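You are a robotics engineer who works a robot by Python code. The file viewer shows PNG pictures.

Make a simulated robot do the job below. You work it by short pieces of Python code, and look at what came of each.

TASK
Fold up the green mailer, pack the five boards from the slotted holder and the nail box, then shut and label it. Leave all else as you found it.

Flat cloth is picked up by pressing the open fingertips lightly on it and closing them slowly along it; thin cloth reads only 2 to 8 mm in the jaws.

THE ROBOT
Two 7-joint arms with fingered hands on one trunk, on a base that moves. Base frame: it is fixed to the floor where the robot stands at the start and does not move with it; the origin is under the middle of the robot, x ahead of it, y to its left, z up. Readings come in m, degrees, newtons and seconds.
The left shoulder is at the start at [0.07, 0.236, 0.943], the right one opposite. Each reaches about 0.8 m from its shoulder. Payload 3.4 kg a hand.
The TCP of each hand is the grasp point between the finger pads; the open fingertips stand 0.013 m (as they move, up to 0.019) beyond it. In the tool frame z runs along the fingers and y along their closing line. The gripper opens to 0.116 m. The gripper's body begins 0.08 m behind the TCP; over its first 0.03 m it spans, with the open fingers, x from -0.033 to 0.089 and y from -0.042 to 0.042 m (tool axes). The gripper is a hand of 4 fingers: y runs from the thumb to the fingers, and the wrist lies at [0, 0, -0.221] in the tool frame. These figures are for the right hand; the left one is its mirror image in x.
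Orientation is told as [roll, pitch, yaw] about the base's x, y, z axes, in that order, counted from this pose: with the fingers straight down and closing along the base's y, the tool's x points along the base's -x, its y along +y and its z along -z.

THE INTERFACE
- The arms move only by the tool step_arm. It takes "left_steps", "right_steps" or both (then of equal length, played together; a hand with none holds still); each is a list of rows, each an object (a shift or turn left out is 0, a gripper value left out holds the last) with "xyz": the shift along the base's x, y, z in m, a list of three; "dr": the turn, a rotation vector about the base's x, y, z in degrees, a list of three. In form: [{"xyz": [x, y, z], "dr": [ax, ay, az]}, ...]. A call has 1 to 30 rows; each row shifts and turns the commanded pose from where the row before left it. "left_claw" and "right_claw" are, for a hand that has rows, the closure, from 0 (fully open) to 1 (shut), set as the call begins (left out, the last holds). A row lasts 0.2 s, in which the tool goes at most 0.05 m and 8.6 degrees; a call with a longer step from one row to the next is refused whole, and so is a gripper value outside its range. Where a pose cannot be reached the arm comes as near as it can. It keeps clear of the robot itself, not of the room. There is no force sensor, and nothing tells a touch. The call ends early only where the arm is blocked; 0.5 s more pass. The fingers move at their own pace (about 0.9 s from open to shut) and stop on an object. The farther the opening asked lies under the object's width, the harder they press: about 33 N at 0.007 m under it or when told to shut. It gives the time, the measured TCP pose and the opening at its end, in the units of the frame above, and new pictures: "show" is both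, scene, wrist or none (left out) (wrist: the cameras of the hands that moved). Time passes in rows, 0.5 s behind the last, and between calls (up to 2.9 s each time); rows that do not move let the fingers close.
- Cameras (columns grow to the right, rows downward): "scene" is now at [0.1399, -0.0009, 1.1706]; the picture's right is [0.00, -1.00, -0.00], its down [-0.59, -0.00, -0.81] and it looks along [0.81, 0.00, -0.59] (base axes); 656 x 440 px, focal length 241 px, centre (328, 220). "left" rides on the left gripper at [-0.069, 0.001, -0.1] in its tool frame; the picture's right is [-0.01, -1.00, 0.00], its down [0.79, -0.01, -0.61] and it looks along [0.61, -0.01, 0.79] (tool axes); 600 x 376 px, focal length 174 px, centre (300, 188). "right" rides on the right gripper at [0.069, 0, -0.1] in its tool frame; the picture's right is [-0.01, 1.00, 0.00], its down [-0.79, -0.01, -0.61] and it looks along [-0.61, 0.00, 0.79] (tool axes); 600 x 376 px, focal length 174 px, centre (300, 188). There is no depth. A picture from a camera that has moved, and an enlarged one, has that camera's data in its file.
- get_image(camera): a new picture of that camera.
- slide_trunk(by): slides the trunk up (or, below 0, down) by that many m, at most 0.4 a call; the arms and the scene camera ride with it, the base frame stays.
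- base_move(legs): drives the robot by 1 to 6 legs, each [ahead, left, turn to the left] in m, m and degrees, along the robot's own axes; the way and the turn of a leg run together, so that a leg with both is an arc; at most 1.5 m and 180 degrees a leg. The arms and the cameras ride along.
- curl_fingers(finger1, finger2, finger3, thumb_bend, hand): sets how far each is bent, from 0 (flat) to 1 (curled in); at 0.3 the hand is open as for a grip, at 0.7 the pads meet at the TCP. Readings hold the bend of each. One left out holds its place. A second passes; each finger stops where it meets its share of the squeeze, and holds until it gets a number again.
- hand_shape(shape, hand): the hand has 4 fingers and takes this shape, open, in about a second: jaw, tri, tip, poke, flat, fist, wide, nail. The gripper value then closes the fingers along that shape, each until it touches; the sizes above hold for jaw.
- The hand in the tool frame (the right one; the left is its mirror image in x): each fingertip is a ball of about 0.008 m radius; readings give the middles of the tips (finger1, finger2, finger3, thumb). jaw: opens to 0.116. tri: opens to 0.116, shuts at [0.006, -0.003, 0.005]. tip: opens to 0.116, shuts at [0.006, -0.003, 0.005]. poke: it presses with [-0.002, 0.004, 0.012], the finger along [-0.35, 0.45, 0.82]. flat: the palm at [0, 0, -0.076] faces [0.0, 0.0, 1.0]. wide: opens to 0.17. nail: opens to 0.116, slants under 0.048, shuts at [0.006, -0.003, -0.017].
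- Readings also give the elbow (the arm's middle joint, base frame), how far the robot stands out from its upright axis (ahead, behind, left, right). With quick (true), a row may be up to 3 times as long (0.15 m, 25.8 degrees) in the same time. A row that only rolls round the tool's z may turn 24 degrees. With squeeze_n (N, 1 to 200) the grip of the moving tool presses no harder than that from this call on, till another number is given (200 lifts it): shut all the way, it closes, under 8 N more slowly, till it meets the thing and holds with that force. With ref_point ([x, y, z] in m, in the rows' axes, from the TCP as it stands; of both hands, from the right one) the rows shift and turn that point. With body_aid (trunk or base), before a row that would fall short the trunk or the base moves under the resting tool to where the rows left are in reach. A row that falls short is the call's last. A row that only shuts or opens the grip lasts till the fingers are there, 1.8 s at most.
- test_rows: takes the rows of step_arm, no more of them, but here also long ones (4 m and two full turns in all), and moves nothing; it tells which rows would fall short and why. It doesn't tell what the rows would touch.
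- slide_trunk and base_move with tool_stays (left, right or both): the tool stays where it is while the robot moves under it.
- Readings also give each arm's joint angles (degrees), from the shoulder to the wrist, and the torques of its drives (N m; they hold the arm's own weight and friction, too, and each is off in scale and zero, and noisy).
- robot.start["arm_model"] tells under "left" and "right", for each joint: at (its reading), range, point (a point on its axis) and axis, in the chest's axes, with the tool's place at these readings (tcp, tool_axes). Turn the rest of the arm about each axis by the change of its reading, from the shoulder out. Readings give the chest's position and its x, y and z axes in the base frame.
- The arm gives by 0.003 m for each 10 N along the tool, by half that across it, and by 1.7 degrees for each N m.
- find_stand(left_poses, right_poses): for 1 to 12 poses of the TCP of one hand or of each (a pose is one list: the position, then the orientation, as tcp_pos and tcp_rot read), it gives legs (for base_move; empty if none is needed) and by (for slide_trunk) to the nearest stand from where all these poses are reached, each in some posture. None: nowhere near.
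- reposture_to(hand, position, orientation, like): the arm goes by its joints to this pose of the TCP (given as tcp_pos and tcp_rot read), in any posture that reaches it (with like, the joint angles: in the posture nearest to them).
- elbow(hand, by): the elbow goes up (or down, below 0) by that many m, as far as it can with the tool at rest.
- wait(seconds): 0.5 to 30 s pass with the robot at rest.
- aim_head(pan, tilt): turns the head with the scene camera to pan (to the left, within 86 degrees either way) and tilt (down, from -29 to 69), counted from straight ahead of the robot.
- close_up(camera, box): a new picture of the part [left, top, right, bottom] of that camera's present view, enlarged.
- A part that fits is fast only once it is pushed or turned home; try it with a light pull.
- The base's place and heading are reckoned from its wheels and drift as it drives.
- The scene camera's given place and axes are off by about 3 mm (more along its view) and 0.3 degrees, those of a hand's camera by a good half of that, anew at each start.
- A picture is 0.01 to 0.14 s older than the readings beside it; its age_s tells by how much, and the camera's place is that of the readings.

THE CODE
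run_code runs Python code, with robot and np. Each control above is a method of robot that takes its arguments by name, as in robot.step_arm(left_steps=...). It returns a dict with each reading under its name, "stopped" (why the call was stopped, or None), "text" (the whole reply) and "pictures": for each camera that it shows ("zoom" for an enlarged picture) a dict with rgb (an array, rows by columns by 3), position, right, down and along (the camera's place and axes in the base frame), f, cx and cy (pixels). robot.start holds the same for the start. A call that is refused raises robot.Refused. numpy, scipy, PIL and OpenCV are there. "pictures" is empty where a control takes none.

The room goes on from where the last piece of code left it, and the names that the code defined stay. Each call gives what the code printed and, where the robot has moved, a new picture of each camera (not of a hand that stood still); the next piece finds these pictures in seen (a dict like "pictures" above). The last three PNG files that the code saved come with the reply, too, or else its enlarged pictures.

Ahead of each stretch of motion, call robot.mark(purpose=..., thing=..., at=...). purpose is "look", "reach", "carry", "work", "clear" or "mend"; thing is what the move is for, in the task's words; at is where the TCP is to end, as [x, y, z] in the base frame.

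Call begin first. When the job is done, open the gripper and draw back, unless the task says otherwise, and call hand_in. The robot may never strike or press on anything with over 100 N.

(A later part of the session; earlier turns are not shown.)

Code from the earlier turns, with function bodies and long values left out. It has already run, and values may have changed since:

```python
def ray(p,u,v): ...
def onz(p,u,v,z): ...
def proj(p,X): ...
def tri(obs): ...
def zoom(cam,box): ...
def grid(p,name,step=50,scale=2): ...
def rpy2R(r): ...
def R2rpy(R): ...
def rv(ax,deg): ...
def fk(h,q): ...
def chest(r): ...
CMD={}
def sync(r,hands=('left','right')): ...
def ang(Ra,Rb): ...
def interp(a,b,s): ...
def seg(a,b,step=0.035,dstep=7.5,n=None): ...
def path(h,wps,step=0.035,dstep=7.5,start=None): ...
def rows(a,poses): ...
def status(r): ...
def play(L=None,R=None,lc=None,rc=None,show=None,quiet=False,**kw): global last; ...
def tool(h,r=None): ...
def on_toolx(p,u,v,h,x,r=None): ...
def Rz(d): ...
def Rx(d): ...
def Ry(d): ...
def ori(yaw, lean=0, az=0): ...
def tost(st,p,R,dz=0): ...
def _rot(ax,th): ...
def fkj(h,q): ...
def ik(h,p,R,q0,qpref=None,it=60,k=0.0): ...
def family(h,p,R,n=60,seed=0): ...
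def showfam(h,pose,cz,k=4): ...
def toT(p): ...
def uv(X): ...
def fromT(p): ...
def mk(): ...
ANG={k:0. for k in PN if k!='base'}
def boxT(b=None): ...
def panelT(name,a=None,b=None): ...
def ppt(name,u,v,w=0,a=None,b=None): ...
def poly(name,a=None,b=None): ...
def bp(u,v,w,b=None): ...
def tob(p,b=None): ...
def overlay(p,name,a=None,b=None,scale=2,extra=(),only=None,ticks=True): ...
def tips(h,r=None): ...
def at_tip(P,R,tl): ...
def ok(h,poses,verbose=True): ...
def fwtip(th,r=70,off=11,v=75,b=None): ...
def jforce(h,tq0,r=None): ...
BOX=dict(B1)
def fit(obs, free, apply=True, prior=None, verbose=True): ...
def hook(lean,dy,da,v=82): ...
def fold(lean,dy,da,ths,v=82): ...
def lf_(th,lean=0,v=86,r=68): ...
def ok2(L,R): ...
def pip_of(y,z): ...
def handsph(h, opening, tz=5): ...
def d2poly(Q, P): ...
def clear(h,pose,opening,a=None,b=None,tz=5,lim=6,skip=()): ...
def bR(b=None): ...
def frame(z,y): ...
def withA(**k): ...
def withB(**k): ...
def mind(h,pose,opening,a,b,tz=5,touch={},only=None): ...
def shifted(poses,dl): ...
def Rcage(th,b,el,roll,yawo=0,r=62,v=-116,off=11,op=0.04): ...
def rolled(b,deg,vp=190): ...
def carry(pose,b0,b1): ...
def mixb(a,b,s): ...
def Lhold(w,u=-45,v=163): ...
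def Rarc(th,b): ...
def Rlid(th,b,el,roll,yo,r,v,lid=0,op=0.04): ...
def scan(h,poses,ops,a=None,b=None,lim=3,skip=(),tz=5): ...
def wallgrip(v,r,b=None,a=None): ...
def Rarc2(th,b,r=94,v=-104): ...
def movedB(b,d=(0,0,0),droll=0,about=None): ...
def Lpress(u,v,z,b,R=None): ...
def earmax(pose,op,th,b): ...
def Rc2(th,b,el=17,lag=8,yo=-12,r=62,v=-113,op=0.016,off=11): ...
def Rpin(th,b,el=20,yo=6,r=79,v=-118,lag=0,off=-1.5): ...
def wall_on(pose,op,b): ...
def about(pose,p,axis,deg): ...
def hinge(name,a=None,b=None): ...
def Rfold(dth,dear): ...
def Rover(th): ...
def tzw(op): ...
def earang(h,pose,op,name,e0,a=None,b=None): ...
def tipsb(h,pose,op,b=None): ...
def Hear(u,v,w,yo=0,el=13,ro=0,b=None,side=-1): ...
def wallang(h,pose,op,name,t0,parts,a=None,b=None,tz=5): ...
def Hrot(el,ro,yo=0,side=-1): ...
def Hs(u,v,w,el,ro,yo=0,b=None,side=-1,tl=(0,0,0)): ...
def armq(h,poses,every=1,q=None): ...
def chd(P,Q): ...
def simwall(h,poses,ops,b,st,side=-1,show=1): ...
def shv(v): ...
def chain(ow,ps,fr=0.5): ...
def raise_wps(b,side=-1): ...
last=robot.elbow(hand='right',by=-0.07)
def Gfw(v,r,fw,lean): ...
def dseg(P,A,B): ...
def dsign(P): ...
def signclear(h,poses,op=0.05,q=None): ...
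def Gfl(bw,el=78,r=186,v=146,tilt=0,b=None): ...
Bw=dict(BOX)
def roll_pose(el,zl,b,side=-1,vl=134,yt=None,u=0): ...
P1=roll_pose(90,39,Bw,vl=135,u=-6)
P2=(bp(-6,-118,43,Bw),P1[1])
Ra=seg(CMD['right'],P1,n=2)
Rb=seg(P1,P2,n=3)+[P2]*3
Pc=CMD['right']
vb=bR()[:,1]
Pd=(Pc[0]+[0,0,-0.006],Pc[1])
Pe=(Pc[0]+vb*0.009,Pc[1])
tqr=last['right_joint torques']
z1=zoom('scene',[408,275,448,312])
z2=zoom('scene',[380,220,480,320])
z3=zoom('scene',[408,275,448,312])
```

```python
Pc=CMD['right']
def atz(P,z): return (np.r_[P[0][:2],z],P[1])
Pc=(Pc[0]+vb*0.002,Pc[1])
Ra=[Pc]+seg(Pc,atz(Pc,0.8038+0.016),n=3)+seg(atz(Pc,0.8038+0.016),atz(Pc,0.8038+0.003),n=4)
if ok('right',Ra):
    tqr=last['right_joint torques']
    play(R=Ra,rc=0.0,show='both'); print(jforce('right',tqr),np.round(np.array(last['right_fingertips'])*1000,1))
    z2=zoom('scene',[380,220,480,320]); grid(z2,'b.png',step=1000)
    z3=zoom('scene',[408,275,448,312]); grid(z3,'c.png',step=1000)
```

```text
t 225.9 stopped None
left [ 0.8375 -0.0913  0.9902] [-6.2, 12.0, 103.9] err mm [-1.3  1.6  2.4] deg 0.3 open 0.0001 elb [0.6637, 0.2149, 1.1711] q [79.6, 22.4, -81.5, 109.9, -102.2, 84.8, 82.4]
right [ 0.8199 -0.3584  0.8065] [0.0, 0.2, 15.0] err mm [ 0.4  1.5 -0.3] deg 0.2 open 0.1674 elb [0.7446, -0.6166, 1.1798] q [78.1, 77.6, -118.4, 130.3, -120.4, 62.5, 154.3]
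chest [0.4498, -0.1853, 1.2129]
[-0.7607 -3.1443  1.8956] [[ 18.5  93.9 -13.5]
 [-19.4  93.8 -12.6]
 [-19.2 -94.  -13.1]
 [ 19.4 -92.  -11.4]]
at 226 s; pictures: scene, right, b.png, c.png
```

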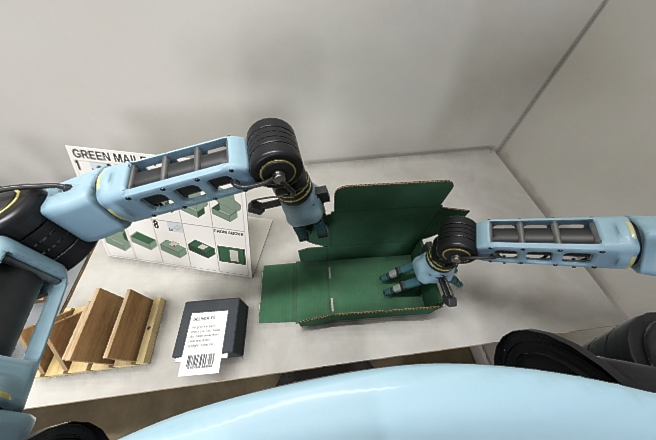

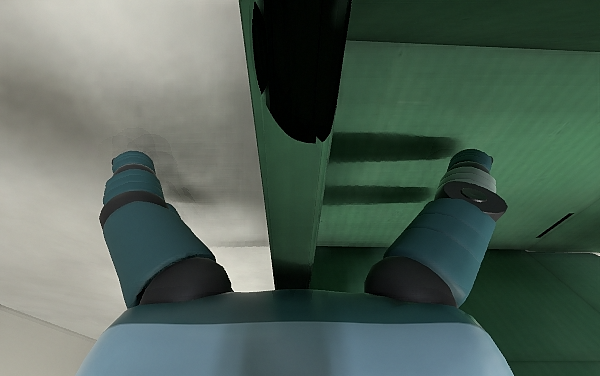

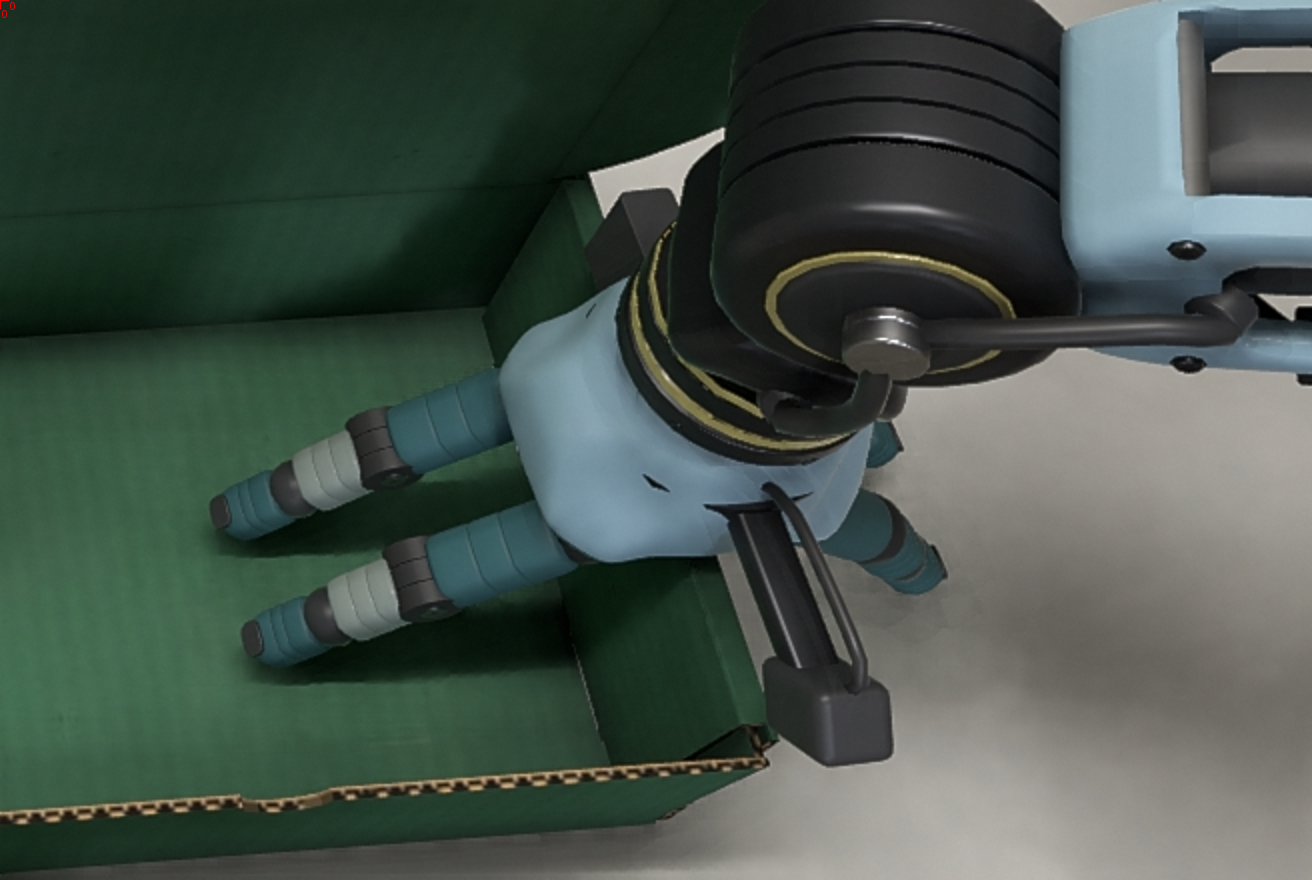

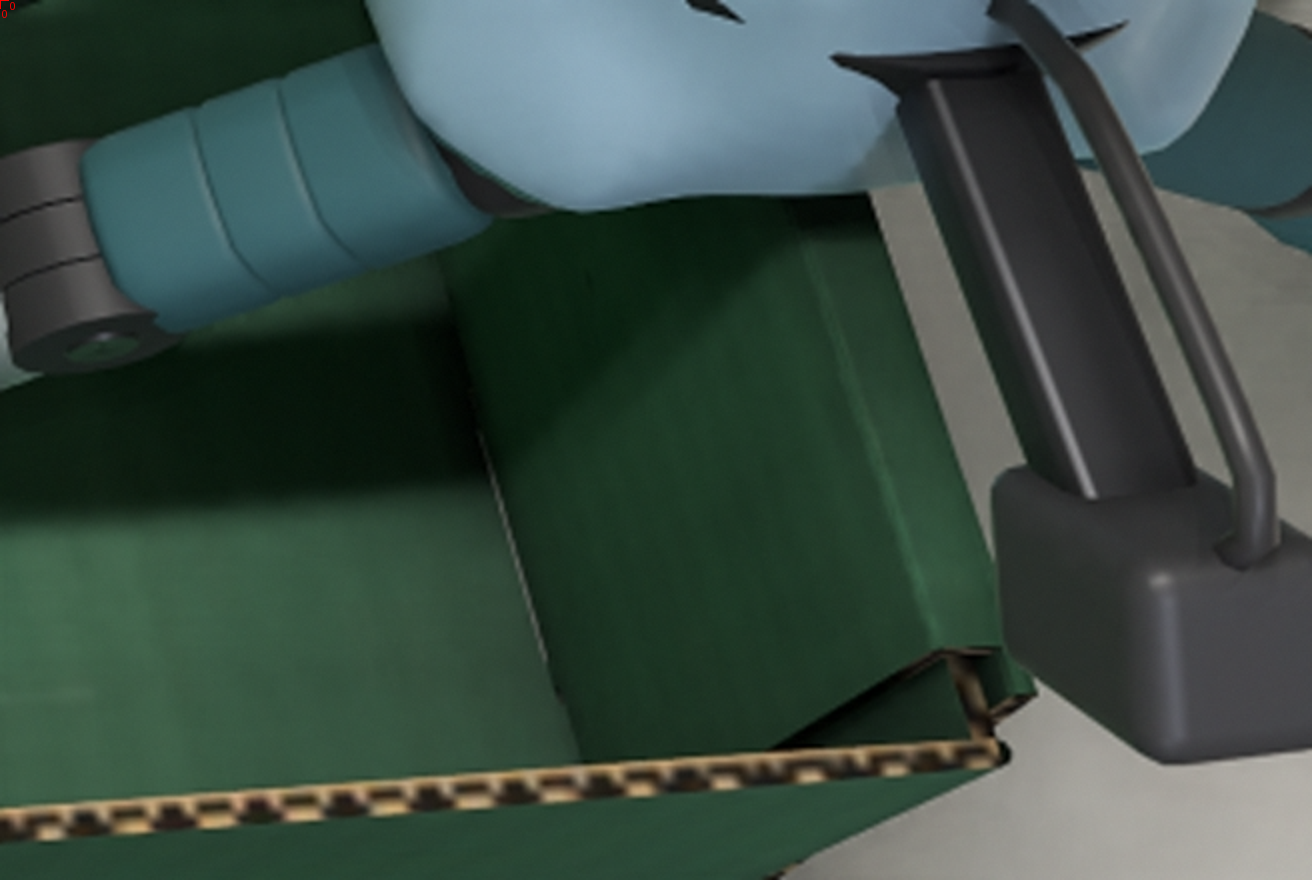

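```python
r=robot.get_image(camera='scene'); ps=r['pictures']['scene']; grid(ps,'s.png',50)
r2=robot.get_image(camera='right'); pr=r2['pictures']['right']; grid(pr,'r.png',50)
r3=robot.get_image(camera='left'); pl=r3['pictures']['left']; grid(pl,'l.png',50)
print(r['text'])
print(BOX,ANG)
```

```text
taken
{'x': np.float64(0.7977375322746952), 'y': np.float64(-0.25499846811387916), 'z': 0.8038, 'yaw': np.float64(14.94330271957857), 'pitch': 0, 'roll': 0} {'fw': np.float64(87.43835285950058), 'bw': 89, 'lid': np.float64(-0.4912873578979751), 'tuck': 0.0, 'feL': np.float64(-4.177795116185015), 'beL': np.float64(-1.2051500373016457), 'owL': 0, 'roL': 0.0, 'iwL': 0.0, 'flL': 1, 'feR': 90, 'beR': 90, 'owR': 90, 'roR': 85, 'iwR': 90, 'flR': -2}
at 226 s; pictures: s.png, r.png, l.png
```

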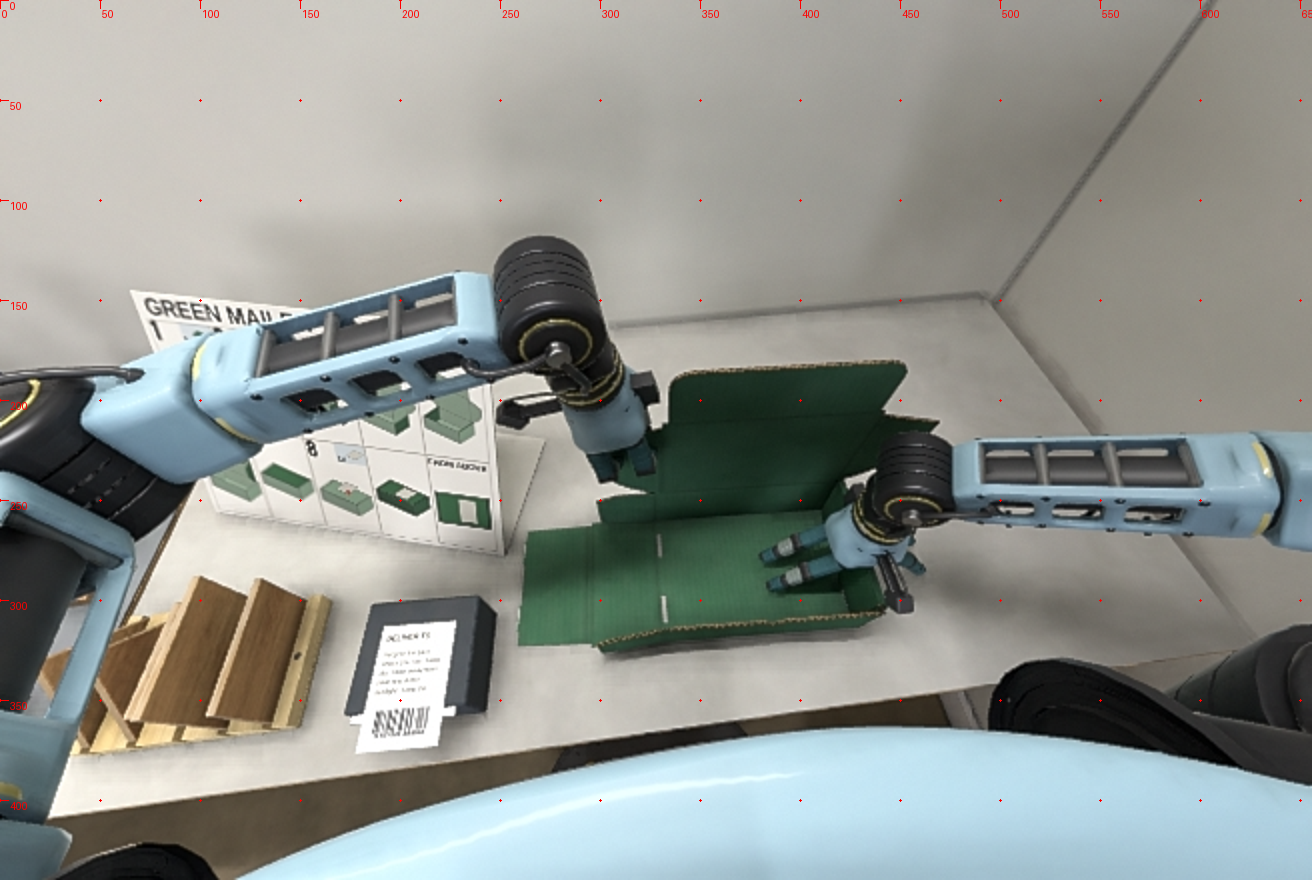

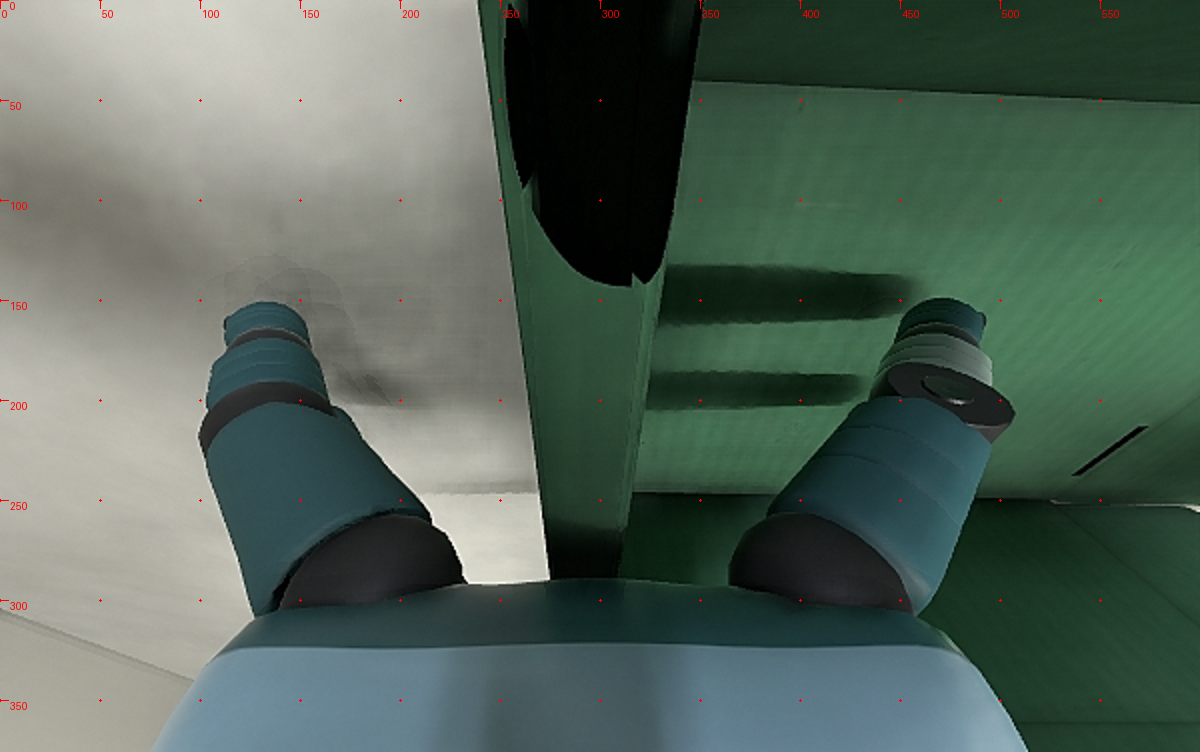

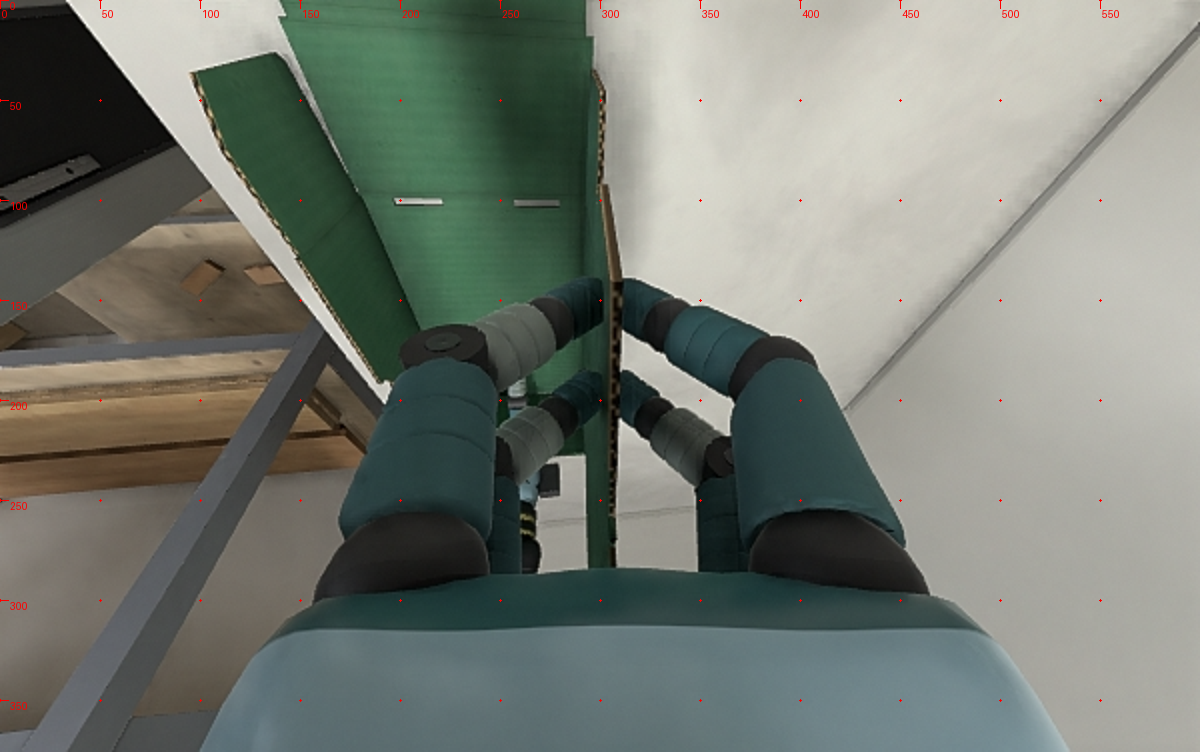

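```python
z1=zoom('scene',[250,230,370,340]); grid(z1,'z1.png',50)
z2=zoom('scene',[370,230,490,340]); grid(z2,'z2.png',50)
overlay(ps,'o.png')
print(z1['rgb'].shape)
```

```text
(440, 656, 3)
at 226 s; pictures: z1.png, z2.png, o.png
```

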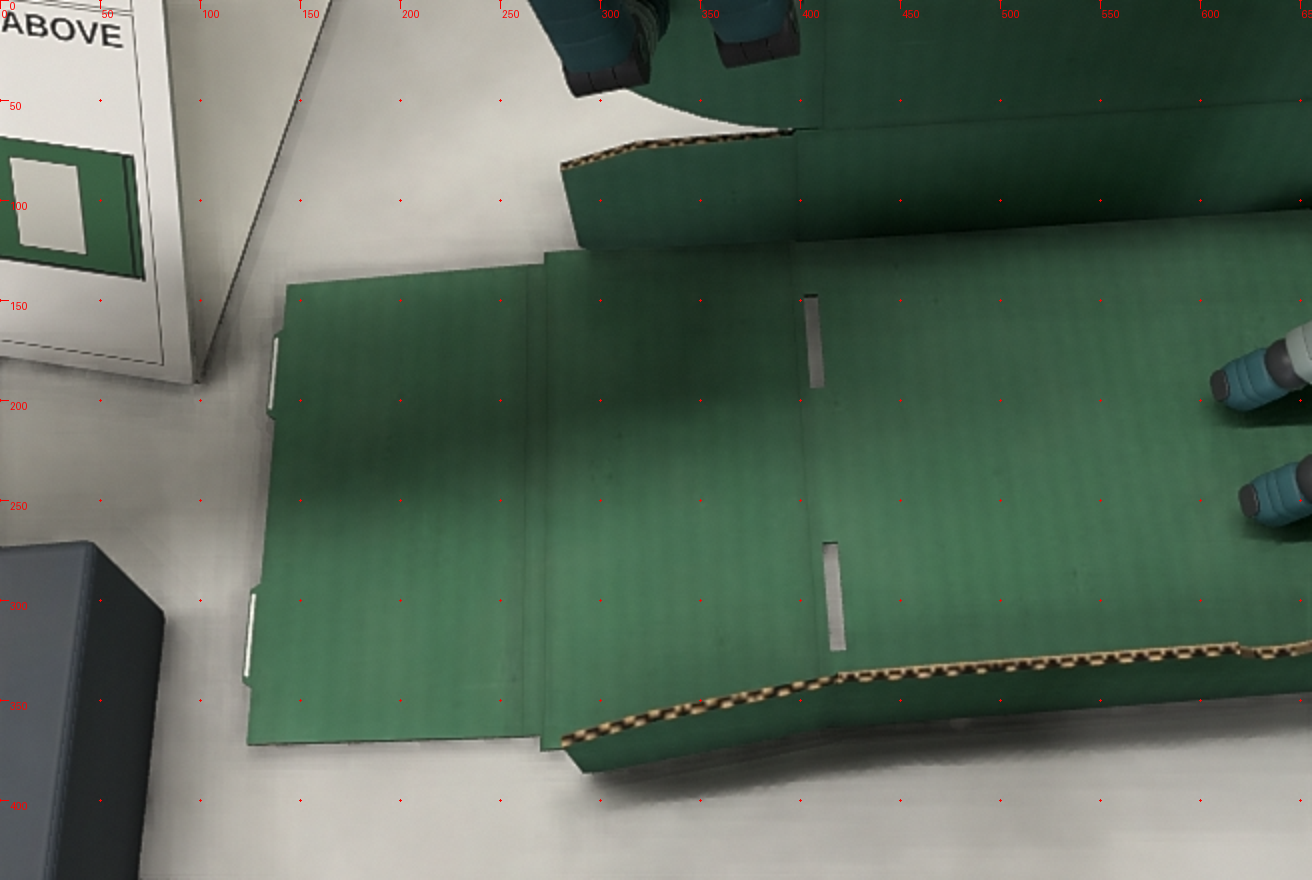

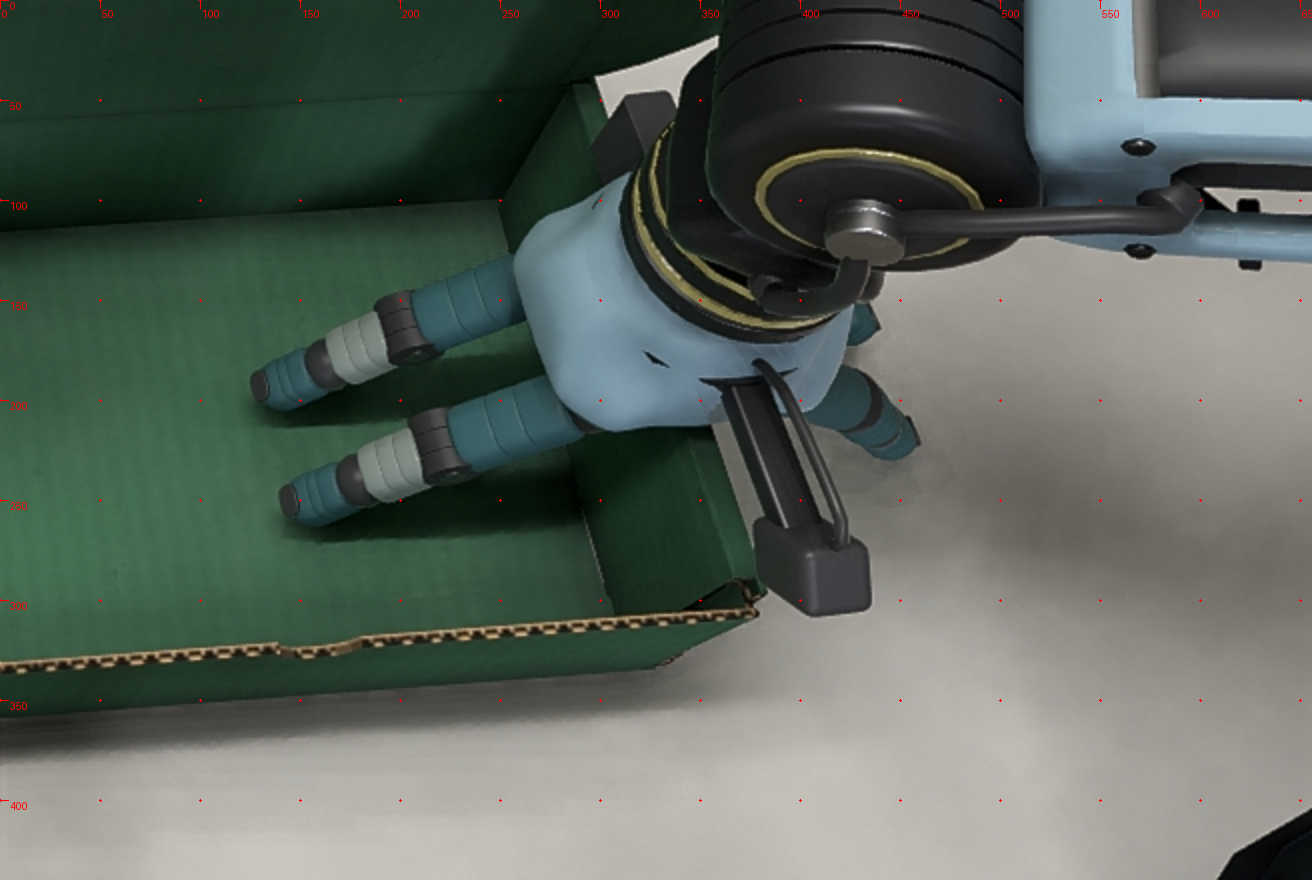

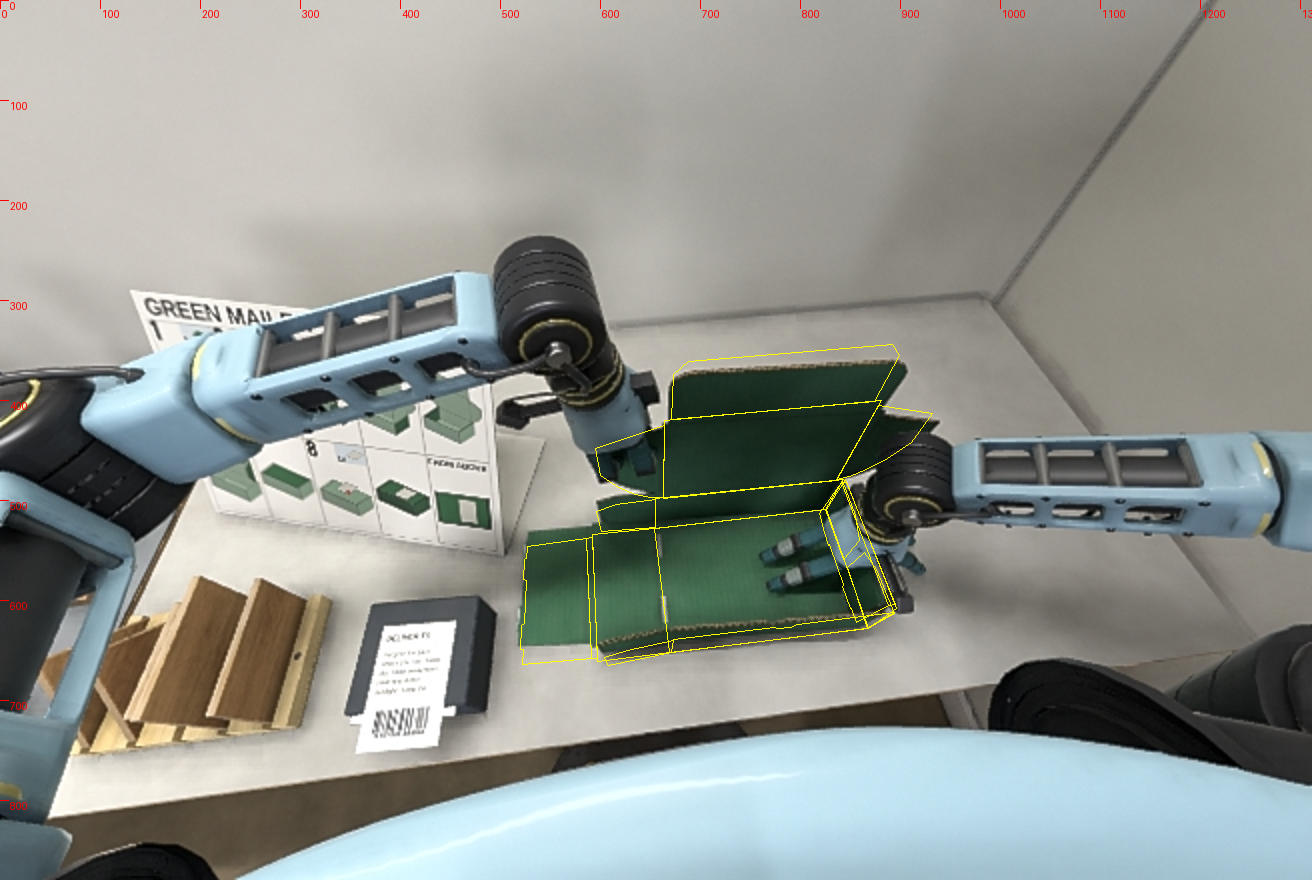

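```python
obs=[(z1,'iwL',73,293,287,285),(z1,'iwL',-73,293,248,745),(z1,'owL',80,206,545,253),(z1,'owL',-80,206,541,750),
(z1,'base',58,115,811,295),(z1,'base',25,115,817,388),(z1,'base',-25,115,830,542),(z1,'base',-58,115,838,650),
(z2,'base',79,-113,499,201),(z2,'fw',-161.5,-119.5,757,612,-1.5),(z1,'fw',-161.5,119.5,835,680,-1.5),(z1,'feL',-143,193.5,565,742,-1.5),(z1,'beL',143,193.5,563,166,-1.5),(z1,'bw',162,119.5,793,131)]
fit(obs,['x','y','yaw','fw','bw','feL','beL','owL'])
print(toT([BOX['x'],BOX['y'],0]), tob(CMD['right'][0]))
overlay(ps,'o.png')
```

```text
{'x': 0.8038, 'y': -0.2494, 'yaw': 12.2, 'fw': 87.4, 'bw': 91.9, 'feL': -6.3, 'beL': -0.5, 'owL': 0.2} res mm [0.9 0.9 0.4 0.9 0.6 0.8 0.3 0.3 0.9 2.2 0.7 0.8 0.4 0.4]
[ 0.7087 -0.4539  0.    ] [  -8.  -111.4    3. ]
at 226 s; pictures: o.png
```

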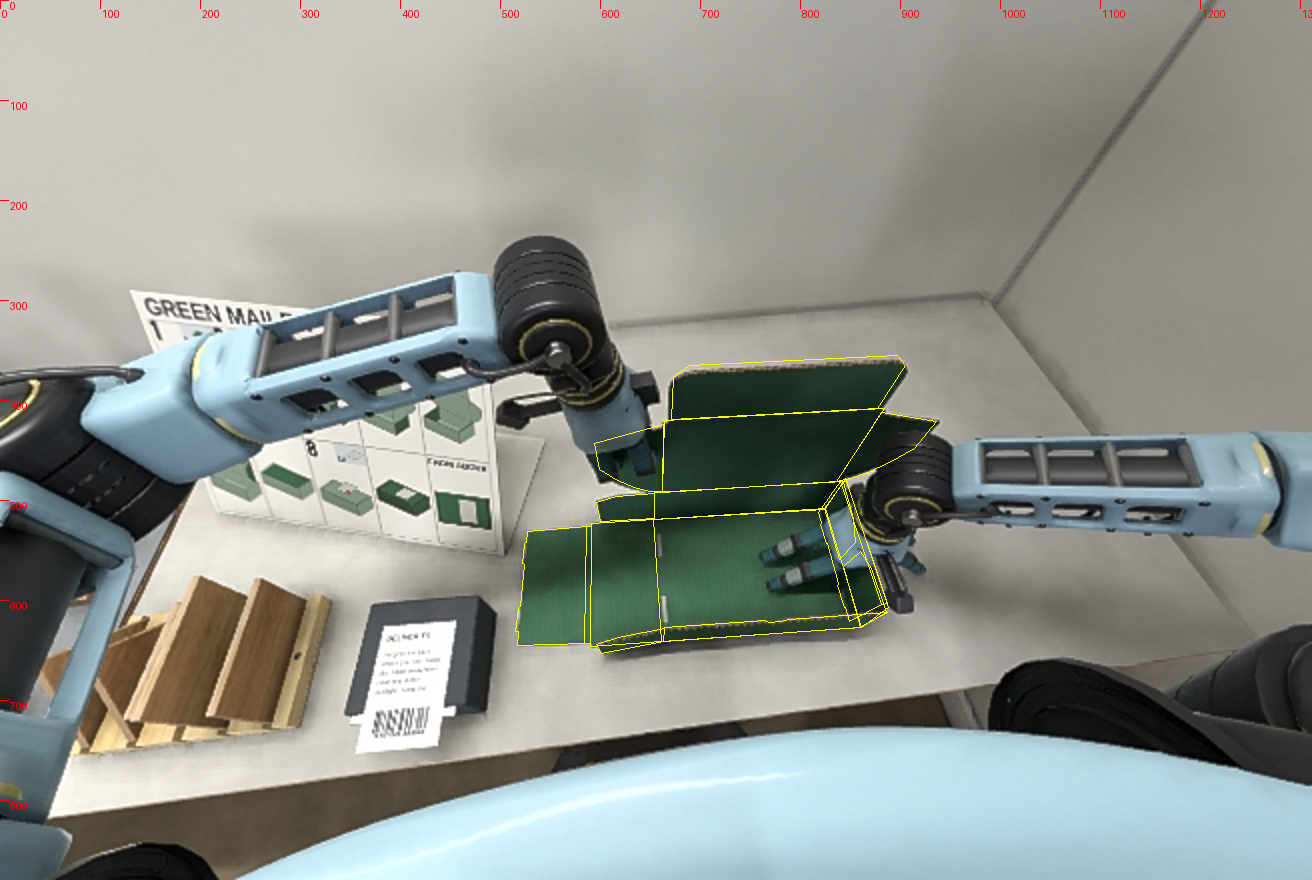

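```python
tq0=last['right_joint torques']
P=CMD['right']; R=[atz(P,0.8045),atz(P,0.8025),atz(P,0.8025)]
robot.mark(purpose='work',thing='green mailer right side wall',at=[float(x) for x in R[-1][0]])
r=play(R=R,show='wrist'); print(jforce('right',tq0)); print(r['text'][:300])
z2=zoom('scene',[400,270,460,320]); grid(z2,'z2.png',50)
```

```text
t 226.6 stopped None
left [ 0.8373 -0.0913  0.9901] [-6.3, 12.0, 103.9] err mm [-1.5  1.6  2.3] deg 0.3 open 0.0001 elb [0.6637, 0.2149, 1.1711] q [79.6, 22.4, -81.5, 109.9, -102.2, 84.8, 82.4]
right [ 0.819  -0.3589  0.8053] [0.0, 0.1, 14.9] err mm [-0.5  1.   2.8] deg 0.1 open 0.1674 elb [0.7472, -0.6098, 1.1838] q [77.7, 77.3, -118.4, 129.9, -120.7, 62.1, 154.5]
chest [0.4484, -0.1861, 1.2129]
[ 0.8767  1.6263 -7.3161]
time: 226.6
left_tcp_pos: [0.8373, -0.0913, 0.9901]
left_tcp_rot: [-6.3, 12.0, 103.9]
left_opening: 0.0001
left_shape: jaw
left_bend: [0.71, 0.71, 0.71, 0.73]
left_fingertips: [[-0.0188, 0.0064, 0.0039], [0.0189, 0.006, 0.0039], [0.0199, -0.0061, 0.0041], [-0.0188, -0.0065, 0.0037]]
left_joint angle
at 227 s; pictures: scene, z2.png
```

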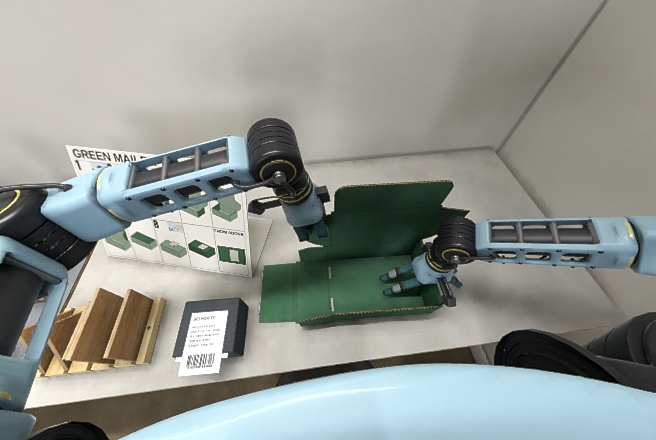

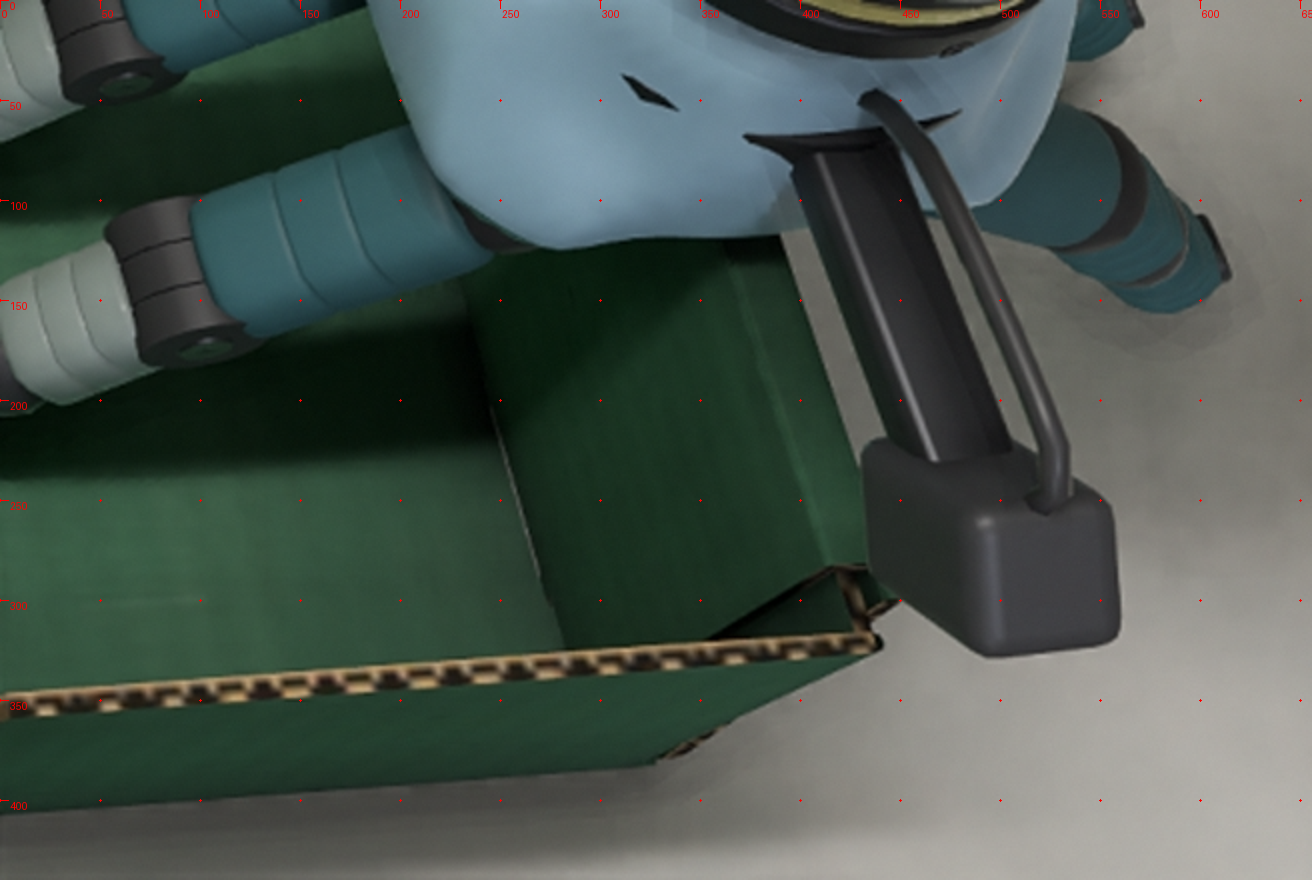

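```python
R=[atz(P,0.7985),atz(P,0.7985)]
r=play(R=R); print(jforce('right',tq0))
z2=zoom('scene',[400,270,460,320]); grid(z2,'z2.png',50)
```

```text
t 227.2 stopped None
left [ 0.8369 -0.0914  0.9901] [-6.3, 12.0, 103.9] err mm [-1.9  1.5  2.3] deg 0.3 open 0.0001 elb [0.6637, 0.2149, 1.1711] q [79.5, 22.3, -81.5, 109.8, -102.3, 84.7, 82.3]
right [ 0.8203 -0.3577  0.8043] [0.0, 0.1, 15.0] err mm [0.8 2.2 5.8] deg 0.1 open 0.1674 elb [0.7462, -0.6076, 1.1815] q [77.5, 77.0, -118.4, 129.6, -120.8, 61.9, 154.5]
chest [0.4478, -0.1868, 1.213]
[  1.1843   1.4679 -15.7347]
at 227 s; pictures: scene, z2.png
```

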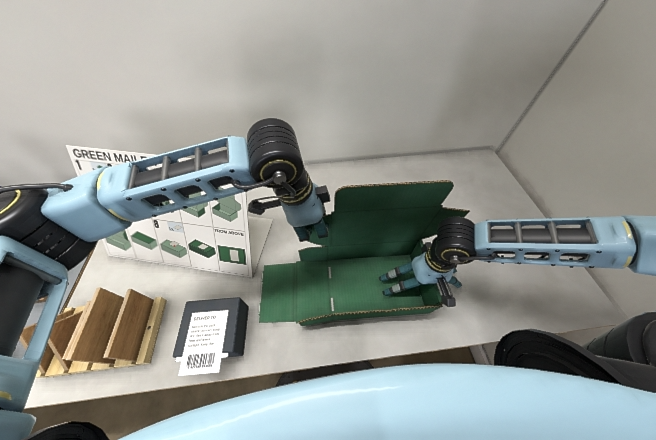

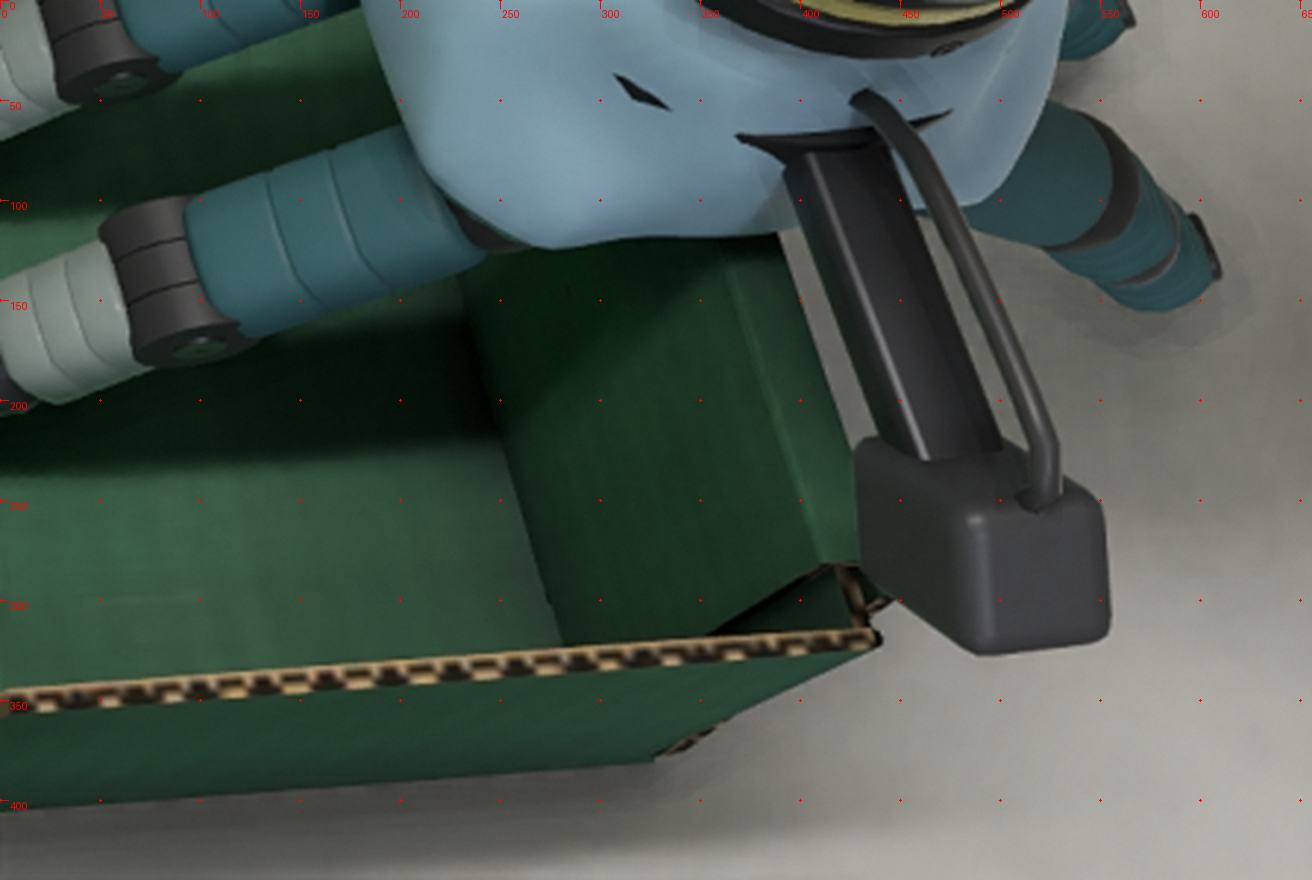

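```python
z2=zoom('scene',[395,240,445,285]); 
overlay(z2,'z2.png',only=[],extra=[bp(25,-113,0),bp(58,-113,0),bp(-25,-113,0),bp(-58,-113,0)])
pr=robot.get_image(camera='right')['pictures']['right']; grid(pr,'r.png',50)
pl=robot.get_image(camera='left')['pictures']['left']; 
print(proj(pl,bp(40,-113,0)),proj(pl,bp(-40,-113,0)))
z3=zoom('left',[210,160,310,230]); grid(z3,'z3.png',50)
print(last['text'][-400:])
```

```text
[275.5945 197.7873] [242.6939 199.3888]
, 0.02]
right_elbow: [0.7462, -0.6076, 1.1815]
right joints allow a turn about the tool's z of: [20.0, -330.0]
trunk travel left (down, up): [-0.719, 0.221]
robot x, y, heading: [0.4477, -0.1857, 18.3]
stands out: [0.447, 0.263, 0.371, 0.566]
chest position: [0.4478, -0.1868, 1.213]
chest axes: [[0.9494, 0.3141, -0.0008], [-0.3141, 0.9494, 0.0], [0.0007, 0.0002, 1.0]]
head pan, tilt: [-10.0, 55.0]
at 227 s; pictures: z2.png, r.png, z3.png
```

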